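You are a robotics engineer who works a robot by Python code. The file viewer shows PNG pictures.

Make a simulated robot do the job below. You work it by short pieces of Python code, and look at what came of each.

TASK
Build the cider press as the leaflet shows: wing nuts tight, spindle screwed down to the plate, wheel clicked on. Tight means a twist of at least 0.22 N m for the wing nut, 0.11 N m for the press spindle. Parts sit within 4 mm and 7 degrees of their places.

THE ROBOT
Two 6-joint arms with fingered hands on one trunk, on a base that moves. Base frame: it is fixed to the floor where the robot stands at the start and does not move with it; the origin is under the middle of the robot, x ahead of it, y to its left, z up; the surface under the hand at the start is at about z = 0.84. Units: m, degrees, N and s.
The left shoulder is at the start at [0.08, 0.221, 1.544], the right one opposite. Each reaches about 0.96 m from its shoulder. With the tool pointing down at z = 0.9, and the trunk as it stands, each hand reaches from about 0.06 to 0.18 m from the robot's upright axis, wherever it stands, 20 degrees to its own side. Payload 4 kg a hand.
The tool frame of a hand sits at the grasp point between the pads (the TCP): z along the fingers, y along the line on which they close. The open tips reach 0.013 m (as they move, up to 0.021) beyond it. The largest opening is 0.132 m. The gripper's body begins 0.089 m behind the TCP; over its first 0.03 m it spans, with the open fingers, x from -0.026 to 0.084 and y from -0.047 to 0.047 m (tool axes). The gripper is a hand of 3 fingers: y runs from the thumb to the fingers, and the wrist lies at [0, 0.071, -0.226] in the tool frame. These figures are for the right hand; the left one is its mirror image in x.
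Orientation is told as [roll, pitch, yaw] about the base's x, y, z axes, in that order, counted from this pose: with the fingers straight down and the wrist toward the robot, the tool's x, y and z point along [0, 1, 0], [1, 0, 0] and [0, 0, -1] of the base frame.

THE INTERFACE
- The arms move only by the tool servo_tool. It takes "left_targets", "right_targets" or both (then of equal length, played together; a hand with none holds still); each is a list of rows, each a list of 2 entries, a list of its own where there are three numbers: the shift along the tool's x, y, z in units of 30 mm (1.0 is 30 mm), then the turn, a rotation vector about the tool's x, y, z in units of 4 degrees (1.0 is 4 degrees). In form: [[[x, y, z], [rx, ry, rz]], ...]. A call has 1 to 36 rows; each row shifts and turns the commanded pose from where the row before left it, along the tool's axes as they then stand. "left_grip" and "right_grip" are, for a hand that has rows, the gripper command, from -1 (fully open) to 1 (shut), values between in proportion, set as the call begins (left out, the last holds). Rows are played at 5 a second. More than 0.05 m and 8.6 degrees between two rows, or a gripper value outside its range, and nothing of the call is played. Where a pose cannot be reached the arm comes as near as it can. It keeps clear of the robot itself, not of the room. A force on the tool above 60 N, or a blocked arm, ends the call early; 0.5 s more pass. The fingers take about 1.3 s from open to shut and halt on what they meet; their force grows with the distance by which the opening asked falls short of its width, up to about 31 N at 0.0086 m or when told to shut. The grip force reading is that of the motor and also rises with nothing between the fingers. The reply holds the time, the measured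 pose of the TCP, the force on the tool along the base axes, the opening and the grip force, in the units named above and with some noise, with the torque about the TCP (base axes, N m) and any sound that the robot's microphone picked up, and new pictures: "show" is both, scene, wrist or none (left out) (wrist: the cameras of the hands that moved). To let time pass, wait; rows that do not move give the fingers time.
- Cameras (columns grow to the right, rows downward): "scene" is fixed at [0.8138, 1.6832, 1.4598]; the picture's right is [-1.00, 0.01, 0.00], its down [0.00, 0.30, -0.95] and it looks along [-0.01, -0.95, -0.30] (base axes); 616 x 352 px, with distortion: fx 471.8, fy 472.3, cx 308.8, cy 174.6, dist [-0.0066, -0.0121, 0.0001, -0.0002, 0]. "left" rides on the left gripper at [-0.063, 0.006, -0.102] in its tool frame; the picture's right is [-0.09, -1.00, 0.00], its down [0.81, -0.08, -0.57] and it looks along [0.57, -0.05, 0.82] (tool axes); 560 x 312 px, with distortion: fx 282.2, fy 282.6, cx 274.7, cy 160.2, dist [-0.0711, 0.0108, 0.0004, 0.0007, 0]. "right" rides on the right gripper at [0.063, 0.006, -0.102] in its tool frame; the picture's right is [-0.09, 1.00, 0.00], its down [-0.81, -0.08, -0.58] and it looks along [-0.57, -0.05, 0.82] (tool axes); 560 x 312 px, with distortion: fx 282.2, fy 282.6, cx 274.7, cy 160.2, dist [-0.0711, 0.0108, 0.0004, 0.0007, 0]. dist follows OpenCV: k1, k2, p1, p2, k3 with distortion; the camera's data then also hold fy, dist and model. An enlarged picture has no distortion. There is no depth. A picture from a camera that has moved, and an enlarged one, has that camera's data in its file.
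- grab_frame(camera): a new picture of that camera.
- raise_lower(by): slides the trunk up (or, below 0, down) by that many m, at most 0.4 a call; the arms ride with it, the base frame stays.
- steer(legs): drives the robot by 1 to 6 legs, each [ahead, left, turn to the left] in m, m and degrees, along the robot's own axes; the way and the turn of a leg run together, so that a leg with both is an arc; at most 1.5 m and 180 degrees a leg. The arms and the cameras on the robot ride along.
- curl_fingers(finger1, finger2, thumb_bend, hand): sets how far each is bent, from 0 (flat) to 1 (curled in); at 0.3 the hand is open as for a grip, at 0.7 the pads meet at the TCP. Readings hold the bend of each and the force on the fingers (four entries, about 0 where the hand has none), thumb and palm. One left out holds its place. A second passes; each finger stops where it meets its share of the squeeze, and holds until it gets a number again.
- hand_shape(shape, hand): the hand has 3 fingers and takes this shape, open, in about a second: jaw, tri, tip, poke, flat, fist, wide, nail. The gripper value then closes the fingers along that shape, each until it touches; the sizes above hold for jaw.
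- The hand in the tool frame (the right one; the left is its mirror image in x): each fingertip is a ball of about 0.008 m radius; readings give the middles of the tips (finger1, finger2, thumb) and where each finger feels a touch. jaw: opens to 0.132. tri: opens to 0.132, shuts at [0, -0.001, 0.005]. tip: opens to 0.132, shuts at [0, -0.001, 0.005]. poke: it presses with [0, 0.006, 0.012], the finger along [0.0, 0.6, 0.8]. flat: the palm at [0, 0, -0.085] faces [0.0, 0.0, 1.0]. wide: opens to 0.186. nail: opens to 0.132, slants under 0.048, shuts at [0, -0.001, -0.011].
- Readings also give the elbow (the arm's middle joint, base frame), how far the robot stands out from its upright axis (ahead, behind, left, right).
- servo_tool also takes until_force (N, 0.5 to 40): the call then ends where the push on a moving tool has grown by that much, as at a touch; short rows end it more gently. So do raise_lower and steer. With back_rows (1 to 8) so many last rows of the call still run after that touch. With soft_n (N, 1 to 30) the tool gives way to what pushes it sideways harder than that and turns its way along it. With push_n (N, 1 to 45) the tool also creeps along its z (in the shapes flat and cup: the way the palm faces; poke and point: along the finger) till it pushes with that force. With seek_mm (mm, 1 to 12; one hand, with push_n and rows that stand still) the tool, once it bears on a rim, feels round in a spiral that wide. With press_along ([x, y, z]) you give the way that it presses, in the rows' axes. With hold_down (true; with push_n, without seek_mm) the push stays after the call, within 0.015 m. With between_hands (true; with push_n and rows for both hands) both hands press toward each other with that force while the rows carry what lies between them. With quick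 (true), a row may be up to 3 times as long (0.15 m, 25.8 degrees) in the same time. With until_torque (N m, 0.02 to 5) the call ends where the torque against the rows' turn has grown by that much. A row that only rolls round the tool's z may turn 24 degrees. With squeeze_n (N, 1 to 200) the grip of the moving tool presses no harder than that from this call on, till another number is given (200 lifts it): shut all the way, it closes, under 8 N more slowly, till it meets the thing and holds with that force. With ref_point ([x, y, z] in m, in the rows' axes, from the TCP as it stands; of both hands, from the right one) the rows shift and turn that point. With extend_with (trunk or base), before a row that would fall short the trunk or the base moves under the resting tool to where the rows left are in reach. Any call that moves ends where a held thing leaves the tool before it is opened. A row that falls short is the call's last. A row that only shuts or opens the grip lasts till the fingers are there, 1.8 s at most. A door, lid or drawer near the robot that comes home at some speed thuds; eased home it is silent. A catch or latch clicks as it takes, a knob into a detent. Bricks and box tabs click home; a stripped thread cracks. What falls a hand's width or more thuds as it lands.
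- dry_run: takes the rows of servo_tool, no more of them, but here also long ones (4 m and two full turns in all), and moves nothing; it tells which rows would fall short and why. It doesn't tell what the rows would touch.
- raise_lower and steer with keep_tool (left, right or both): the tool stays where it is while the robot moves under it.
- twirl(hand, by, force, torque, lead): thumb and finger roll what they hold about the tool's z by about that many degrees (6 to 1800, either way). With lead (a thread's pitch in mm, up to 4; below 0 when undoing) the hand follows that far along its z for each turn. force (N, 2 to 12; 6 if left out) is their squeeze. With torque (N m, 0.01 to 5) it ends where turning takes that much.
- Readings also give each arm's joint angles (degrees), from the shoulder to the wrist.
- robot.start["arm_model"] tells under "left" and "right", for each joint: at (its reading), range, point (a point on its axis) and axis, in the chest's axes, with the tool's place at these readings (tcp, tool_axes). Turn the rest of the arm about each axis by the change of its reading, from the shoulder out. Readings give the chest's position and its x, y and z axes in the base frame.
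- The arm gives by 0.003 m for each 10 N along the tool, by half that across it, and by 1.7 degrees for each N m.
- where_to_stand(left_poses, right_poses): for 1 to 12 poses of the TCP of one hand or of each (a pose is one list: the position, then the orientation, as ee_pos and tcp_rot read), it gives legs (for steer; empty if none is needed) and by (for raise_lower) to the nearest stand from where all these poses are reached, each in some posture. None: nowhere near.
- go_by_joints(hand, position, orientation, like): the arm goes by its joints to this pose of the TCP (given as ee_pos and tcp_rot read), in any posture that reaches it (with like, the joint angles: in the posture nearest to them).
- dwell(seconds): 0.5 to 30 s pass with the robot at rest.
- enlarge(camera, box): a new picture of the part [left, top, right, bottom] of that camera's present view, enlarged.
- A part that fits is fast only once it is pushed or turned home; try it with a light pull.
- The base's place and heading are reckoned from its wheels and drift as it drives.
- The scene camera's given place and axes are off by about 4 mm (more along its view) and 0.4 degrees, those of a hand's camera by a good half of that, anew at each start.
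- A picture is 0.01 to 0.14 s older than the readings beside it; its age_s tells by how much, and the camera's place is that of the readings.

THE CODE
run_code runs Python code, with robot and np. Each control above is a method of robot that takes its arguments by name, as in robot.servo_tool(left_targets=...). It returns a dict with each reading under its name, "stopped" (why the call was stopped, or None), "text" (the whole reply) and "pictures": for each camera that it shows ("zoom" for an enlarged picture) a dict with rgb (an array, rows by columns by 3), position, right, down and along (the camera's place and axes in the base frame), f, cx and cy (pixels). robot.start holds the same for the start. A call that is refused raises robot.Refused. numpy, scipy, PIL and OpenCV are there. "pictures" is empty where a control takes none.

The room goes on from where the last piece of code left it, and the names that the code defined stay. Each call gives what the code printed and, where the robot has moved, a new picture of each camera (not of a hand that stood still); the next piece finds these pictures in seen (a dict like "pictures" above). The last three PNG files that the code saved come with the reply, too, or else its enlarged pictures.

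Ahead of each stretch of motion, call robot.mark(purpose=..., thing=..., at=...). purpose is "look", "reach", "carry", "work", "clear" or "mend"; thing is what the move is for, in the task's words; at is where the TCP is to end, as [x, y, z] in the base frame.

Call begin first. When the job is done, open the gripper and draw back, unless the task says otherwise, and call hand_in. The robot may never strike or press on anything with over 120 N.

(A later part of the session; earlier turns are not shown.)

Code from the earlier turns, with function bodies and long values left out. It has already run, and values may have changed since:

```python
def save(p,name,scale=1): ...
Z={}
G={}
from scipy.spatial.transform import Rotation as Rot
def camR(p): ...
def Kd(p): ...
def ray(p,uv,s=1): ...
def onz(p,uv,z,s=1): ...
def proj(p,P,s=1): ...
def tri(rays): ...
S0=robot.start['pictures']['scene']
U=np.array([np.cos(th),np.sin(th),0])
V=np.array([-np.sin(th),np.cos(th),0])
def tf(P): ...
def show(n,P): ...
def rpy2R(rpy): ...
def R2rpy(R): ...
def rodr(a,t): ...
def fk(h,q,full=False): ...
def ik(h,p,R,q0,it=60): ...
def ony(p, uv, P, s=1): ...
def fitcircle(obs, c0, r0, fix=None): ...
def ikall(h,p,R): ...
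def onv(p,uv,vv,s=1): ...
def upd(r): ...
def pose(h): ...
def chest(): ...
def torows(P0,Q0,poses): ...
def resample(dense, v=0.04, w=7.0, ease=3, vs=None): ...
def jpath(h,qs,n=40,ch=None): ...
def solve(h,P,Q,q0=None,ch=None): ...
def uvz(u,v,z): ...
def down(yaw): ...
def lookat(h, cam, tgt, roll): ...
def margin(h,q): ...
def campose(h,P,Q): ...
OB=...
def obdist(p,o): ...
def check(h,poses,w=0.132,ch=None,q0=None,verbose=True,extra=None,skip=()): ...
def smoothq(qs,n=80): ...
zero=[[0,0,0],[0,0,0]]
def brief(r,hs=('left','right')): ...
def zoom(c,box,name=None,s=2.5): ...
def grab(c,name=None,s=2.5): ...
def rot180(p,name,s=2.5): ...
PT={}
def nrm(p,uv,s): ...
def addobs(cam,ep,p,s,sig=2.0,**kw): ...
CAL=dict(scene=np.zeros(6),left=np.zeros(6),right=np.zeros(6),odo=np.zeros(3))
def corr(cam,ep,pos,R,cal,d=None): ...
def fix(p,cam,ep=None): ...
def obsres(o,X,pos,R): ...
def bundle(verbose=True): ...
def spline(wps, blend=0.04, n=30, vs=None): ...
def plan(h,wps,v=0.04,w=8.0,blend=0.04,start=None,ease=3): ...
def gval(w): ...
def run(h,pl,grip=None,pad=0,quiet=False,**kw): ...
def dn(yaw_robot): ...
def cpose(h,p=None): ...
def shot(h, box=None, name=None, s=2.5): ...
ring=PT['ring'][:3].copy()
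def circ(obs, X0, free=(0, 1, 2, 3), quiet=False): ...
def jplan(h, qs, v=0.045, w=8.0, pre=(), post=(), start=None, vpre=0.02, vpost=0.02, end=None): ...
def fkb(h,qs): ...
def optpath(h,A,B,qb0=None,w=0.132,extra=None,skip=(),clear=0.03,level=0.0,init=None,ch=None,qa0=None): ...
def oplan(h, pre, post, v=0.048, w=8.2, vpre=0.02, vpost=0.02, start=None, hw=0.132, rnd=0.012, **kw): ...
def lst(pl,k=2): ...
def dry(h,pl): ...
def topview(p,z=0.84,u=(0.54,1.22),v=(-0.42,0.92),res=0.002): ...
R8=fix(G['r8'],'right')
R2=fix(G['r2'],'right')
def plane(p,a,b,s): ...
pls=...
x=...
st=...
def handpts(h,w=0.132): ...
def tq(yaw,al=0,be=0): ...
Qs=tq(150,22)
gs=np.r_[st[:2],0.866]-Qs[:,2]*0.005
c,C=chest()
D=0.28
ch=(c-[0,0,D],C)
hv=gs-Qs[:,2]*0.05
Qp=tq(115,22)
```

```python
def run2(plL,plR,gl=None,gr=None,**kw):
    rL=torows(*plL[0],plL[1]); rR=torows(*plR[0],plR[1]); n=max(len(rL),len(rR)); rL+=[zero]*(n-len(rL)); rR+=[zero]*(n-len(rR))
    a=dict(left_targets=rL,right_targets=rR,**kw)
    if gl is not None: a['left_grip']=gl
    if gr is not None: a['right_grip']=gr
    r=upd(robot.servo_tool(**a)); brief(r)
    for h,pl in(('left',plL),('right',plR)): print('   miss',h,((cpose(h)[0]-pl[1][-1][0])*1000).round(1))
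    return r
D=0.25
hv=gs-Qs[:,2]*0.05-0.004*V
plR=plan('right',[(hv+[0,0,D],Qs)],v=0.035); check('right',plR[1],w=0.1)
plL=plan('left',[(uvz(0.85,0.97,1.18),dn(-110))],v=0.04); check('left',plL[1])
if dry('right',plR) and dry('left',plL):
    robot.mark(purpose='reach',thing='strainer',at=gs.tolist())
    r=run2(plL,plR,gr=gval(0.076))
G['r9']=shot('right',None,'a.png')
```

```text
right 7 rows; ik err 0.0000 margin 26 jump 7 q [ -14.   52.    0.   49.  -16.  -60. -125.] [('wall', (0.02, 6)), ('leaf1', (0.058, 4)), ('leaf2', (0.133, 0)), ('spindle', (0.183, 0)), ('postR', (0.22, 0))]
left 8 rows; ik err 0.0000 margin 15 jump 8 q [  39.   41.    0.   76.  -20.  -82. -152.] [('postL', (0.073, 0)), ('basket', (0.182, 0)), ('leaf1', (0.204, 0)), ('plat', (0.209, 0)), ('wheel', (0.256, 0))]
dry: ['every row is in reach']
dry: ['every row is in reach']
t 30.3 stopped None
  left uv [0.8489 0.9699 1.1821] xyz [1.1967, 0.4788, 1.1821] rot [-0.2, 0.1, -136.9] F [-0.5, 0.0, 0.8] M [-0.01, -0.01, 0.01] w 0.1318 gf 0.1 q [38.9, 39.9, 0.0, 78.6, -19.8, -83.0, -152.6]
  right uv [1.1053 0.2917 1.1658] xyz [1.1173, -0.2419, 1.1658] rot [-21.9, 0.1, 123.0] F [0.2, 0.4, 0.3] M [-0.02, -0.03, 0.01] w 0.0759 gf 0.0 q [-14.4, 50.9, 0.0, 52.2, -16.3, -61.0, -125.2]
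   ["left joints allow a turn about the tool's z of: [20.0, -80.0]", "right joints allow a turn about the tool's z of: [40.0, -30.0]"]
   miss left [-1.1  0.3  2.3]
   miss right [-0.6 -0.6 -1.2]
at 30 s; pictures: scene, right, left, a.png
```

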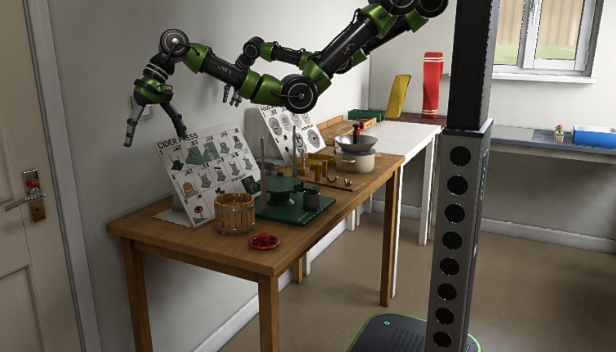

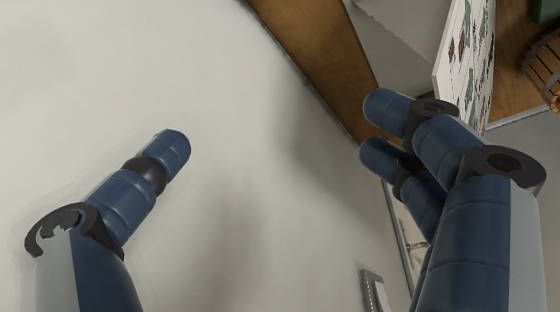

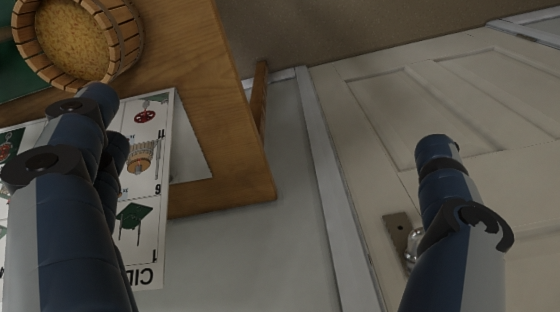

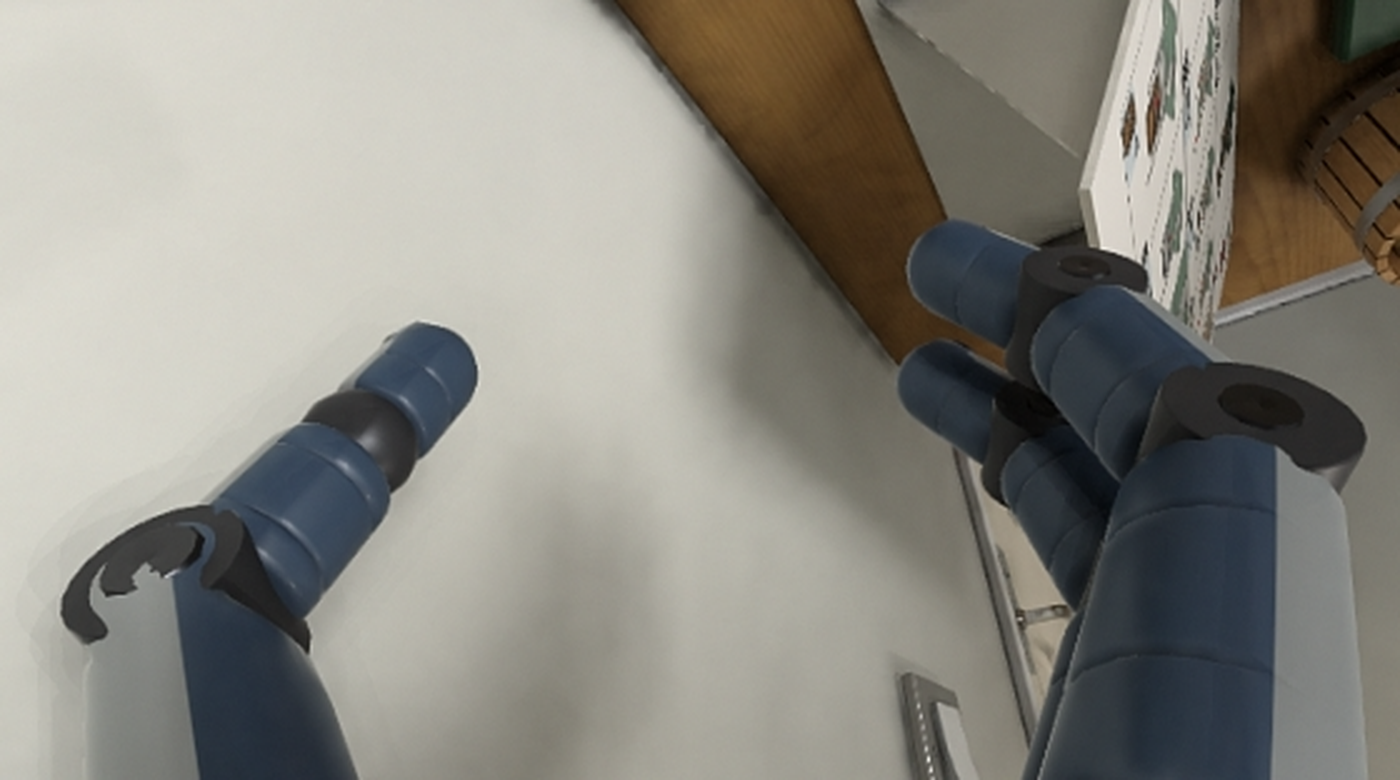

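```python
Pc,e=tri([ray(fix(G['r9'],'right'),(1084,190),2.5),ray(fix(S0,'scene'),(238,121))]); show('corner',Pc); print(e)
OB['leaf1']=('leaf',0.88,float(Pc@U)+0.003,float(Pc@V)-0.002,0.79,float(Pc[2]))
P,Q=cpose('right'); c,C=chest()
for d in (0.04,0.07,0.1,0.13,0.16,0.19,0.22,0.25): check('right',[(P-[0,0,d],Q)],w=0.076,ch=(c-[0,0,d],C))
```

```text
corner         [ 1.0783 -0.1502  1.1047]  uv [1.0289 0.3557 1.1047]
[0.0053 0.0053]
right 1 rows; ik err 0.0000 margin 47 jump 3 q [ -14.   52.    0.   49.  -16.  -60. -125.] [('wall', (0.023, 0)), ('leaf1', (0.044, 0)), ('leaf2', (0.186, 0)), ('postR', (0.22, 0)), ('tray', (0.245, 0))]
right 1 rows; ik err 0.0000 margin 47 jump 3 q [ -14.   52.    0.   49.  -16.  -60. -125.] [('wall', (0.023, 0)), ('leaf1', (0.033, 0)), ('leaf2', (0.175, 0)), ('postR', (0.2, 0)), ('tray', (0.216, 0))]
right 1 rows; ik err 0.0000 margin 47 jump 3 q [ -14.   52.    0.   49.  -16.  -60. -125.] [('wall', (0.023, 0)), ('leaf1', (0.029, 0)), ('leaf2', (0.167, 0)), ('postR', (0.182, 0)), ('tray', (0.187, 0))]
right 1 rows; ik err 0.0000 margin 47 jump 3 q [ -14.   52.    0.   49.  -16.  -60. -125.] [('wall', (0.023, 0)), ('leaf1', (0.031, 0)), ('tray', (0.158, 0)), ('leaf2', (0.16, 0)), ('postR', (0.165, 0))]
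right 1 rows; ik err 0.0000 margin 47 jump 3 q [ -14.   52.    0.   49.  -16.  -60. -125.] [('wall', (0.023, 0)), ('leaf1', (0.04, 0)), ('tray', (0.13, 0)), ('table', (0.148, 0)), ('postR', (0.152, 0))]
right 1 rows; ik err 0.0000 margin 47 jump 3 q [ -14.   52.    0.   49.  -16.  -60. -125.] [('wall', (0.023, 0)), ('leaf1', (0.052, 0)), ('tray', (0.102, 0)), ('table', (0.118, 0)), ('postR', (0.142, 0))]
right 1 rows; ik err 0.0000 margin 47 jump 3 q [ -14.   52.    0.   49.  -16.  -60. -125.] [('wall', (0.023, 0)), ('leaf1', (0.055, 0)), ('tray', (0.077, 0)), ('table', (0.088, 0)), ('spindle', (0.124, 0))]
right 1 rows; ik err 0.0000 margin 47 jump 3 q [ -14.   52.    0.   49.  -16.  -60. -125.] [('wall', (0.023, 0)), ('leaf1', (0.046, 0)), ('tray', (0.055, 0)), ('table', (0.058, 0)), ('spindle', (0.096, 0))]
at 30 s; pictures: none, as the robot has not moved
```

```python
r=upd(robot.raise_lower(by=-0.25)); brief(r); print(r['chest position'])
G['r10']=shot('right',None,'a.png')
Z[20]=shot('right',[200,20,370,170],'b.png')
```

```text
t 34.0 stopped None
  left uv [0.8489 0.9698 0.9321] xyz [1.1966, 0.4787, 0.9321] rot [-0.2, 0.2, -136.9] F [0.5, -0.1, -0.5] M [-0.02, 0.01, 0.01] w 0.1318 gf 0.0 q [38.8, 39.7, 0.0, 78.4, -19.8, -82.7, -152.5]
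  right uv [1.1062 0.2918 0.9158] xyz [1.1181, -0.2422, 0.9158] rot [-21.9, 0.1, 123.0] F [-0.9, 0.3, -1.0] M [0.02, 0.0, 0.01] w 0.0759 gf 0.1 q [-14.4, 51.0, 0.0, 51.6, -16.4, -60.5, -125.0]
[0.3987, 0.1503, 1.296]
at 34 s; pictures: scene, right, left, a.png, b.png
```

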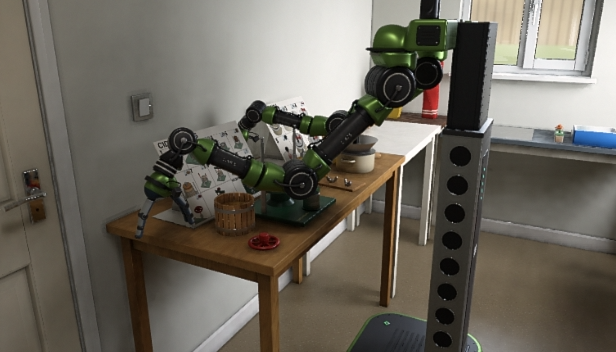

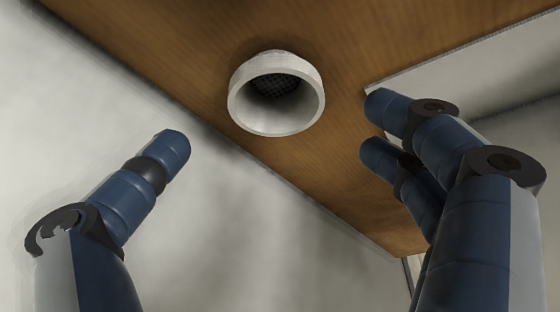

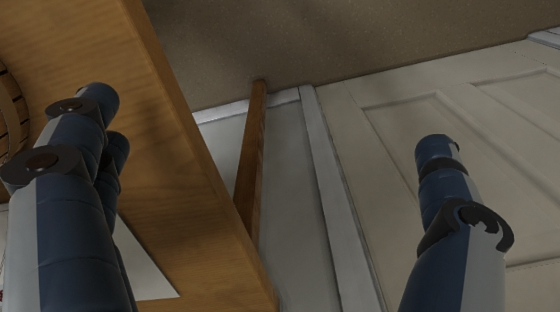

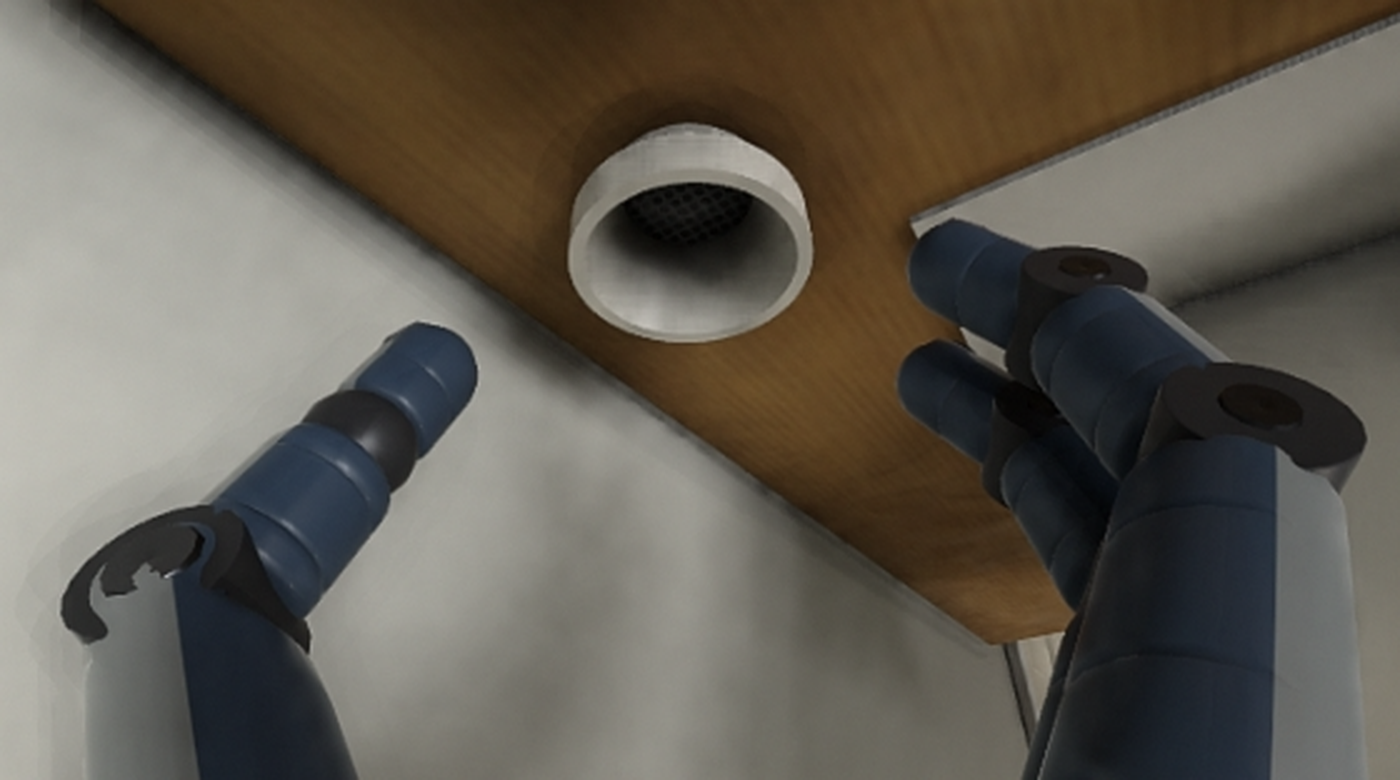

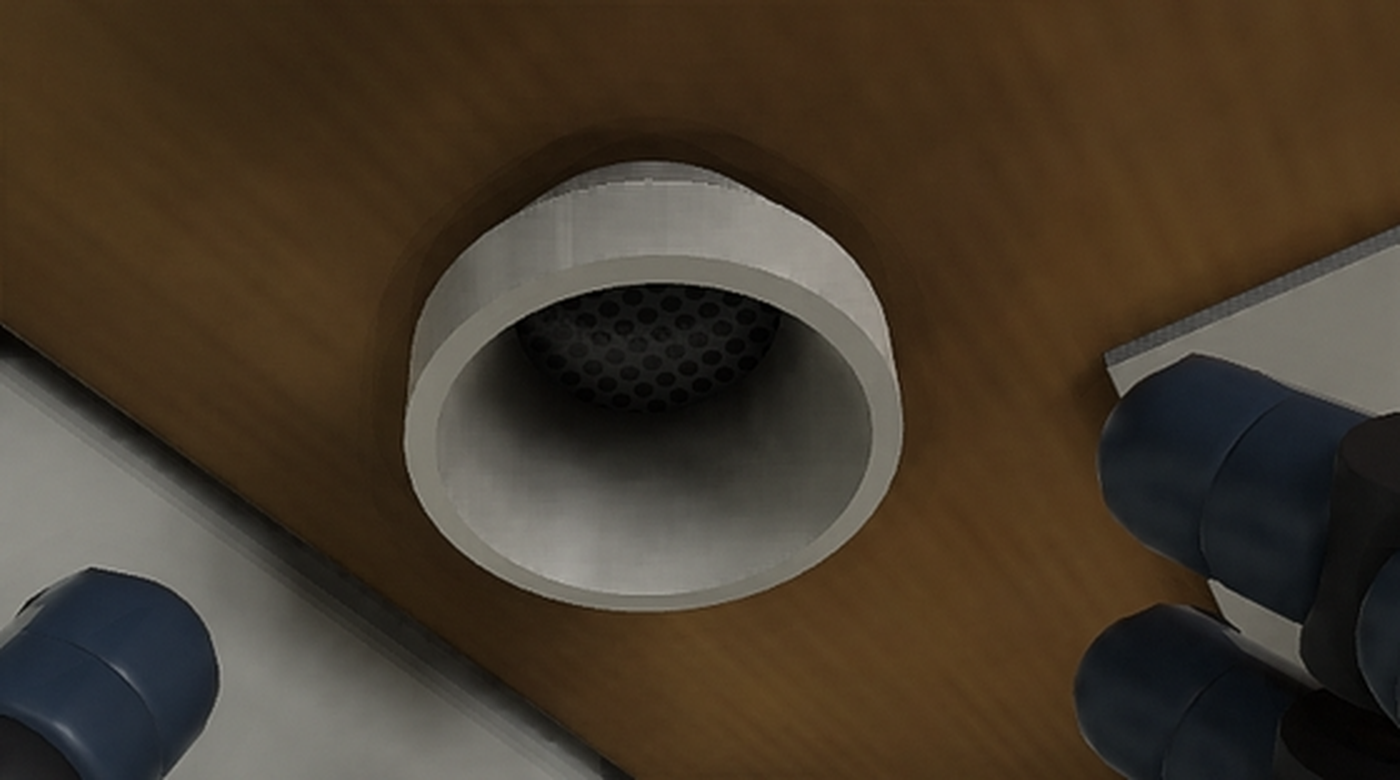

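```python
PT['str']=st.copy(); PT['lfc']=np.r_[1.119,-.166,.843]
addobs('right',1,Z[17],2.5,str=[(382,432),(590,261),(779,415),(572,589)],lfc=(972,245))
addobs('right',1,Z[20],2.5,str=[(403,440),(660,255),(904,428),(650,612),(490,305),(820,297),(820,553),(480,560)],lfc=(1108,367))
bundle(False); print(CAL['right']*1000,PT['str'],tf(PT['str'][:3]),PT['lfc'])
st=PT['str'].copy()
circ([('right',Z[20],2.5,[(650,182),(520,212),(780,207),(440,280),(860,275)])],st,(2,))
circ([('right',Z[20],2.5,[(650,160),(580,175),(720,173)])],np.r_[st[:2],.841,.018],(3,))
```

```text
[ 0.5938 -0.6806 -0.3401  0.8889 -2.0943 -3.3486] [ 1.141  -0.2257  0.8666  0.0292] [1.1192 0.3169 0.8666] [ 1.1208 -0.1661  0.8421]
fit [ 1.141  -0.2257  0.8548  0.0292] uv [1.1192 0.3169] rms px 2.6
fit [ 1.141  -0.2257  0.841   0.0219] uv [1.1192 0.3169] rms px 1.0
at 34 s; pictures: none, as the robot has not moved
```

```python
Qs=tq(150,20); gs=np.r_[st[:2],0.8605]-Qs[:,2]*0.005
pl=plan('right',[(gs,Qs)],v=0.015); check('right',pl[1],w=0.076); dry('right',pl)
r=run('right',pl,until_force=6)
P,Q=cpose('right'); print('strainer band in tool',Q.T@(np.r_[st[:2],0.8605]-P),r['right_fingertips'])
Z[21]=shot('right',[150,60,410,240],'b.png')
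```

```text
right 6 rows; ik err 0.0001 margin 19 jump 7 q [ -16.   62.    0.   21.  -24.  -44. -115.] [('table', (0.007, 5)), ('leaf1', (0.01, 5)), ('wall', (0.01, 5)), ('tray', (0.05, 5)), ('spindle', (0.097, 1))]
dry: ['every row is in reach']
t 37.1 stopped None
  right uv [1.1185 0.3174 0.8647] xyz [1.1407, -0.225, 0.8647] rot [-20.0, 0.1, 123.1] F [0.7, 0.2, 0.5] M [-0.01, 0.0, -0.02] w 0.0759 gf 0.1 q [-16.4, 59.5, 0.0, 26.9, -22.8, -47.0, -116.5]
   ["right joints allow a turn about the tool's z of: [0.0, -30.0]"]
   cam-pose [ 1.1405 -0.2256  0.8643] miss mm [ 0.9  1.1 -0.9] deg [-0.1  -0.12  0.06]
strainer band in tool [ 0.0009 -0.0004  0.0037] [[0.0119, 0.0462, 0.0048], [-0.0114, 0.0464, 0.0062], [-0.0005, -0.0476, 0.0038]]
at 37 s; pictures: scene, right, b.png
```

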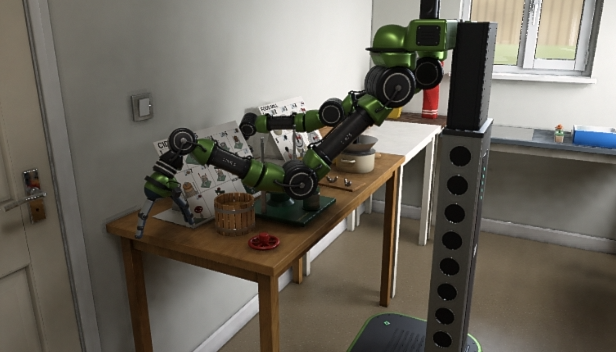

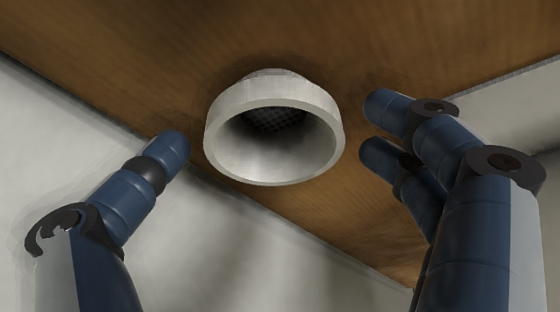

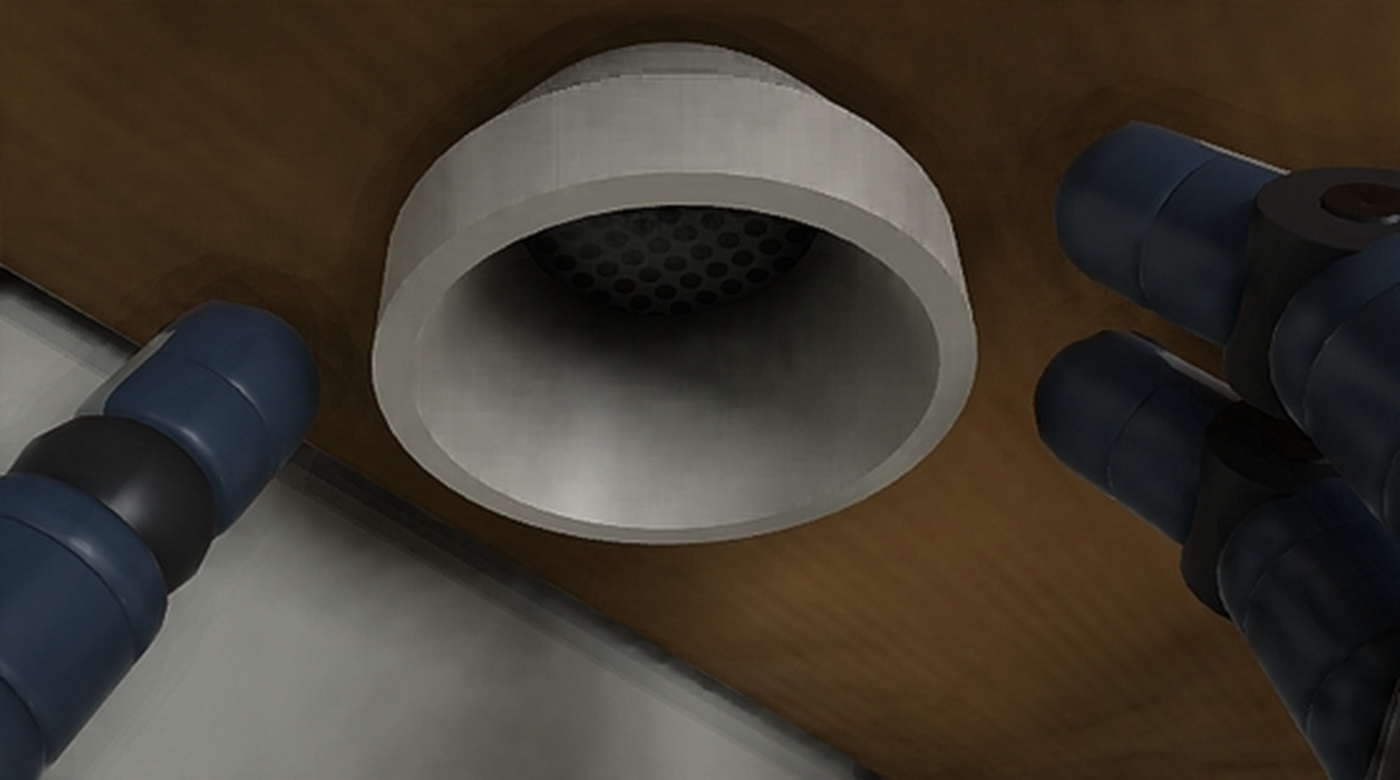

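```python
r=upd(robot.servo_tool(right_targets=[zero],right_grip=1.0,squeeze_n=10)); brief(r,('right',)); print(r['right_fingertips'],r['right_finger forces'])
Z[22]=shot('right',[150,60,410,240],'b.png')
```

```text
t 38.8 stopped None
  right uv [1.1185 0.3173 0.8646] xyz [1.1406, -0.2251, 0.8646] rot [-20.0, 0.1, 123.1] F [-0.5, 0.0, 0.3] M [0.0, -0.01, 0.0] w 0.051 gf 9.8 q [-16.4, 59.5, 0.0, 26.9, -22.8, -47.0, -116.5]
   ["right joints allow a turn about the tool's z of: [0.0, -30.0]"]
[[0.0127, 0.0343, 0.0046], [-0.0126, 0.033, 0.005], [0.0003, -0.0327, 0.0026]] [4.3, 3.6, 0.0, 0.0, 7.8, 0.1]
at 39 s; pictures: scene, right, b.png
```

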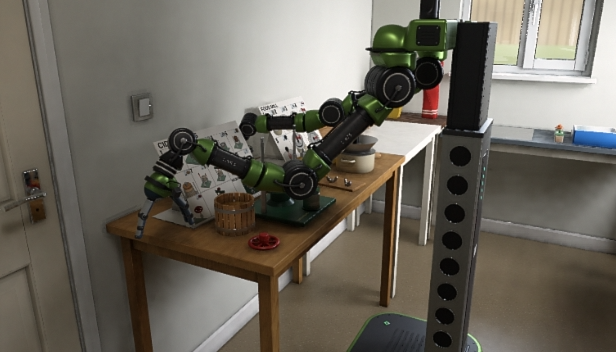

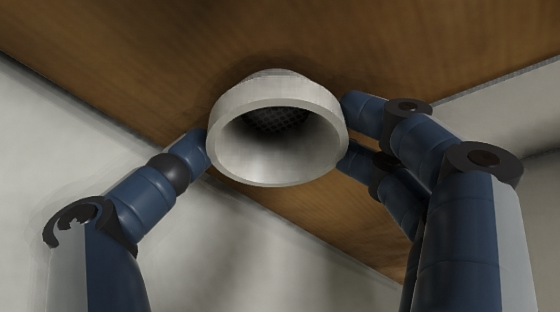

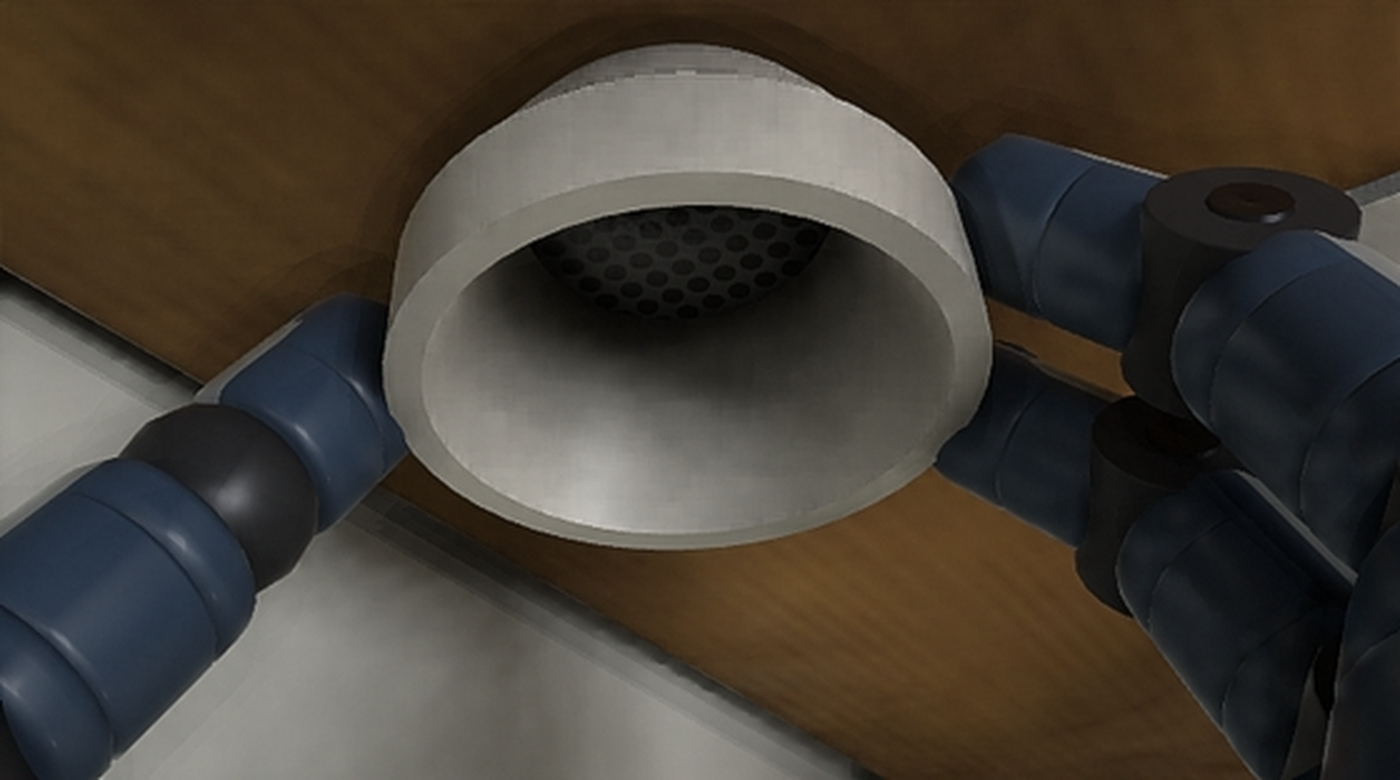

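```python
sh=circ([('right',Z[22],2.5,[(384,368),(690,171),(993,355),(680,549),(480,228),(890,222),(880,497),(490,500)])],st,(0,1,2))
P,Q=cpose('right'); oS=Q.T@(sh[:3]-P); aS=Q.T@np.array([0,0,1.]); print(oS,aS)
ex=np.array([np.r_[oS-aS*0.008,0.029]])
Qp=tq(115,20)
cupTop=np.r_[0.7895,0.1618,0.9135]
robot.mark(purpose='carry',thing='strainer',at=(cupTop+[0,0,0.012]-Qp@oS).tolist())
pl=plan('right',[(P+[0,0,0.02]-0.008*V-0.003*U,Q),(uvz(1.07,0.25,0.93),Q)],v=[0.015,0.035],blend=0.015)
check('right',pl[1],w=0.052,extra=ex)
r=run('right',pl)
if not r['stopped']:
    r=upd(robot.raise_lower(by=0.25)); brief(r,('right',)); print(r['right_finger forces'])
hov=cupTop+[0,0,0.012+0.014+0.008]-Qp@oS
pl=oplan('right',[],[(hov+[0,0,0.02],Qp),(hov,Qp)],hw=0.052,qb0=[-70,14,0,78,-43,-105,-44],clear=0.045,init=-0.08*V-0.08*U,extra=ex,vpost=0.012)
check('right',pl[1],w=0.052,extra=ex); lst(pl); dry('right',pl)
```

```text
fit [ 1.1392 -0.2247  0.8676  0.0292] uv [1.117  0.3169] rms px 3.1
[-0.0007  0.0014 -0.0034] [-0.3427 -0.0026 -0.9394]
right 6 rows; ik err 0.0001 margin 23 jump 14 q [ -12.   44.    0.   67.  -14.  -69. -131.] [('table', (-0.005, 0)), ('leaf1', (0.01, 0)), ('wall', (0.016, 0)), ('tray', (0.017, 3)), ('spindle', (0.082, 4))]
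t 41.0 stopped None
  right uv [1.0702 0.2515 0.9315] xyz [1.0677, -0.2618, 0.9315] rot [-20.0, 0.0, 123.1] F [0.0, 0.1, -0.9] M [0.0, 0.02, 0.02] w 0.0505 gf 9.6 q [-11.9, 43.5, 0.0, 68.7, -14.3, -70.3, -131.1]
   ["right joints allow a turn about the tool's z of: [80.0, -30.0]"]
   cam-pose [ 1.0666 -0.2612  0.9312] miss mm [-0.3  1.9  1.2] deg [0.13 0.04 0.03]
t 44.7 stopped None
  right uv [1.0706 0.251  1.1798] xyz [1.0679, -0.2624, 1.1798] rot [-20.0, 0.1, 123.1] F [0.2, 0.3, 0.5] M [-0.01, 0.0, -0.01] w 0.0505 gf 9.8 q [-11.9, 43.6, 0.0, 68.9, -14.3, -70.5, -131.2]
[5.5, 4.9, 0.0, 0.1, 9.9, 0.0]
right 18 rows; ik err 0.0001 margin 7 jump 10 q [ -69.   14.    0.   76.  -42. -105.  -45.] [('cup', (-0.004, 17)), ('plat', (0.007, 17)), ('postR', (0.045, 9)), ('base', (0.046, 17)), ('table', (0.071, 17))]
    [1.055 0.253 1.175] [-20.   0. 149.]
    [0.98  0.263 1.149] [-20.   0. 145.]
    [0.891 0.271 1.115] [-19.   0. 140.]
    [0.802 0.283 1.084] [-19.   0. 135.]
    [0.719 0.314 1.052] [-19.   0. 130.]
    [0.664 0.382 1.015] [-19.   0. 123.]
    [0.637 0.461 0.984] [-20.   0. 118.]
    [0.631 0.498 0.966] [-20.  -0. 115.]
    [0.631 0.502 0.948] [-20.   0. 115.]
    [0.631 0.502 0.944] [-20.   0. 115.]
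dry: ['every row is in reach']
at 45 s; pictures: scene, right, left
```

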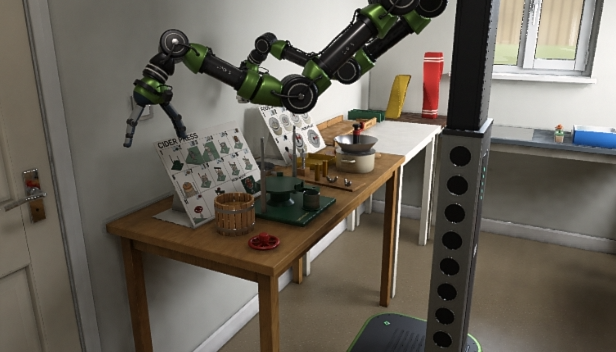

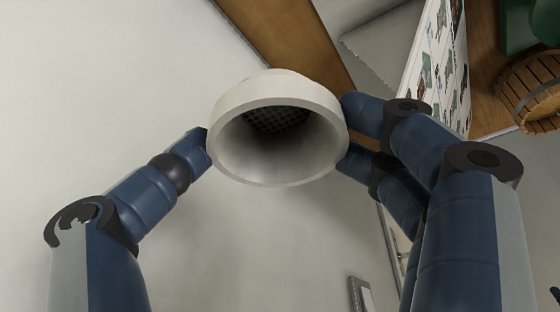

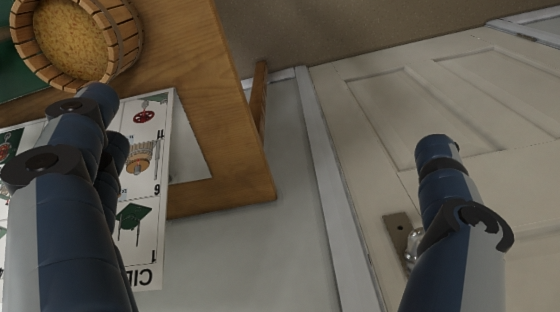

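```python
r=run('right',pl)
Z[23]=shot('right',[150,20,410,240],'a.png')
Z[24]=zoom('scene',[280,170,345,217],'b.png')
```

```text
t 48.9 stopped None
  right uv [0.6307 0.5047 0.9465] xyz [0.7911, 0.1633, 0.9465] rot [-20.1, -0.2, 88.1] F [-0.3, 0.1, -0.8] M [0.03, -0.01, -0.01] w 0.0505 gf 9.9 q [-69.2, 14.2, 0.0, 77.2, -41.9, -105.7, -45.1]
   ["right joints allow a turn about the tool's z of: [30.0, -120.0]"]
   cam-pose [0.7906 0.163  0.9466] miss mm [0.6 2.6 2.6] deg [ 0.23 -0.05  0.09]
at 49 s; pictures: scene, right, a.png, b.png
```

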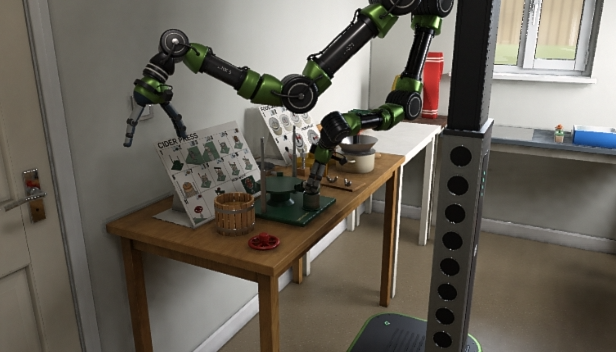

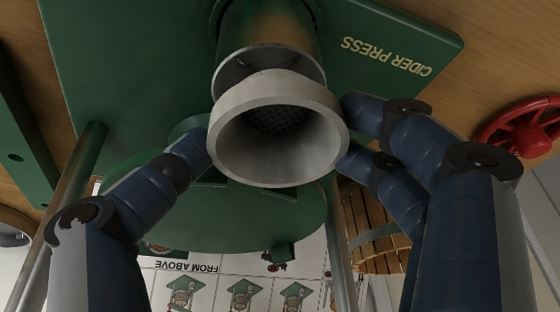

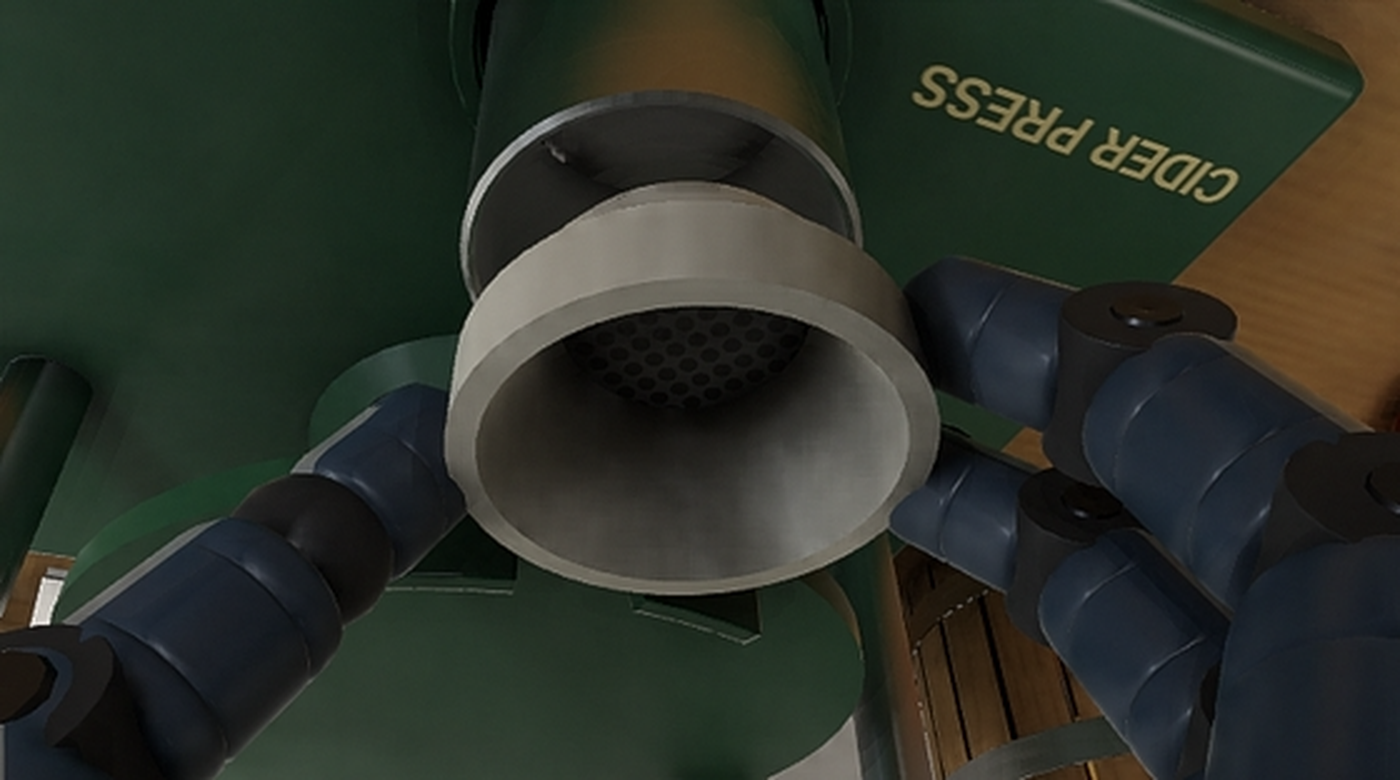

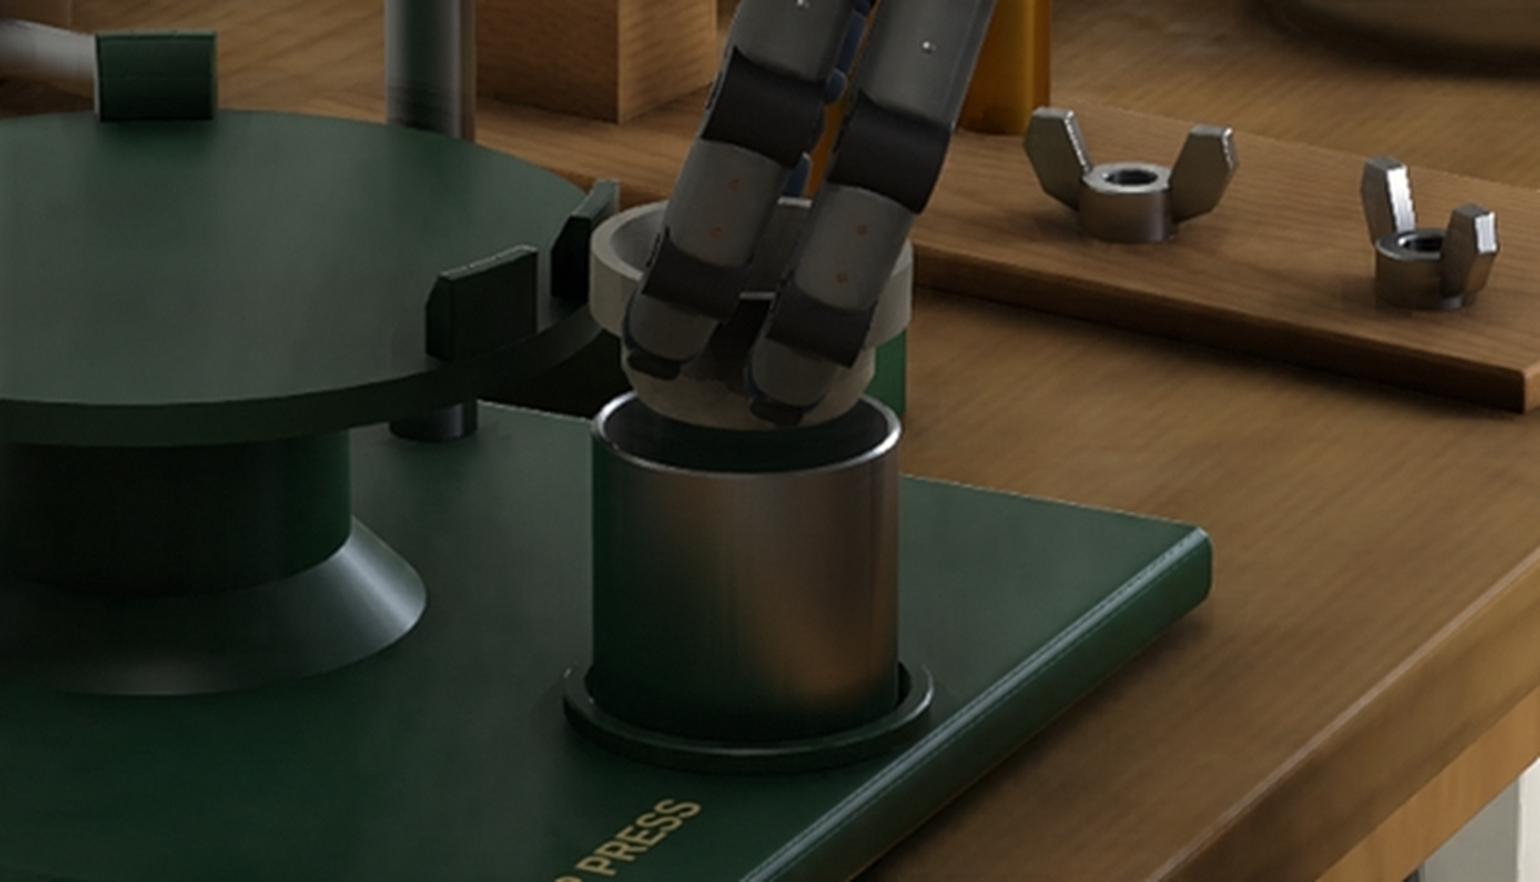

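```python
c1=circ([('right',Z[23],2.5,[(444,440),(695,279),(941,428),(690,596),(520,328),(860,325),(850,553),(530,555)]),('scene',Z[24],2.5,[(589,248),(913,248),(770,198)])],[.79,.163,.95,.0292],(0,1,2))
r1=circ([('right',Z[23],2.5,[(459,255),(665,90),(861,232),(520,138),(800,133)]),('scene',Z[24],2.5,[(591,428),(903,428),(747,479)])],[.79,.162,.914,.0281],(0,1,2))
d=r1[:3]-c1[:3]; print(d*1000)
s=cpose('right'); P,Q=s; d[2]=0
ps=[(P+d*0.6+[0,0,-0.002],Q),(P+d+[0,0,-0.006],Q)]+[(P+d+[0,0,-0.006-0.003*i],Q) for i in range(1,9)]
if np.linalg.norm(d)<0.007:
    r=run('right',(s,ps),until_force=3)
Z[25]=zoom('scene',[280,170,345,217],'b.png')
Z[26]=shot('right',[150,20,410,240],'a.png')
```

```text
fit [0.7889 0.1647 0.951  0.0292] uv [0.6282 0.5049] rms px 3.3
fit [0.7897 0.1617 0.9157 0.0281] uv [0.6302 0.5026] rms px 1.2
[  0.7675  -2.9977 -35.3217]
t 51.4 stopped stopped in row 10 (right hand): the force on the tool changed by as much as was asked; the commanded pose now lies on the row's line, as far along as the tool got
  right uv [0.6333 0.5017 0.9223] xyz [0.792, 0.1595, 0.9223] rot [-20.1, -0.1, 88.1] F [-0.6, 0.3, 0.9] M [0.0, 0.01, -0.04] w 0.0504 gf 9.8 q [-68.8, 14.6, 0.0, 72.7, -41.3, -102.4, -42.6]
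   ["right joints allow a turn about the tool's z of: [220.0, -120.0]", "stopped in row 10 (right hand): the force on the tool changed by as much as was asked; the commanded pose now lies on the row's line, as far along as the tool got"]
   cam-pose [0.7923 0.1597 0.9223] miss mm [ 0.9 -0.3  5.7] deg [-0.07  0.    0.04]
at 51 s; pictures: scene, right, b.png, a.png
```

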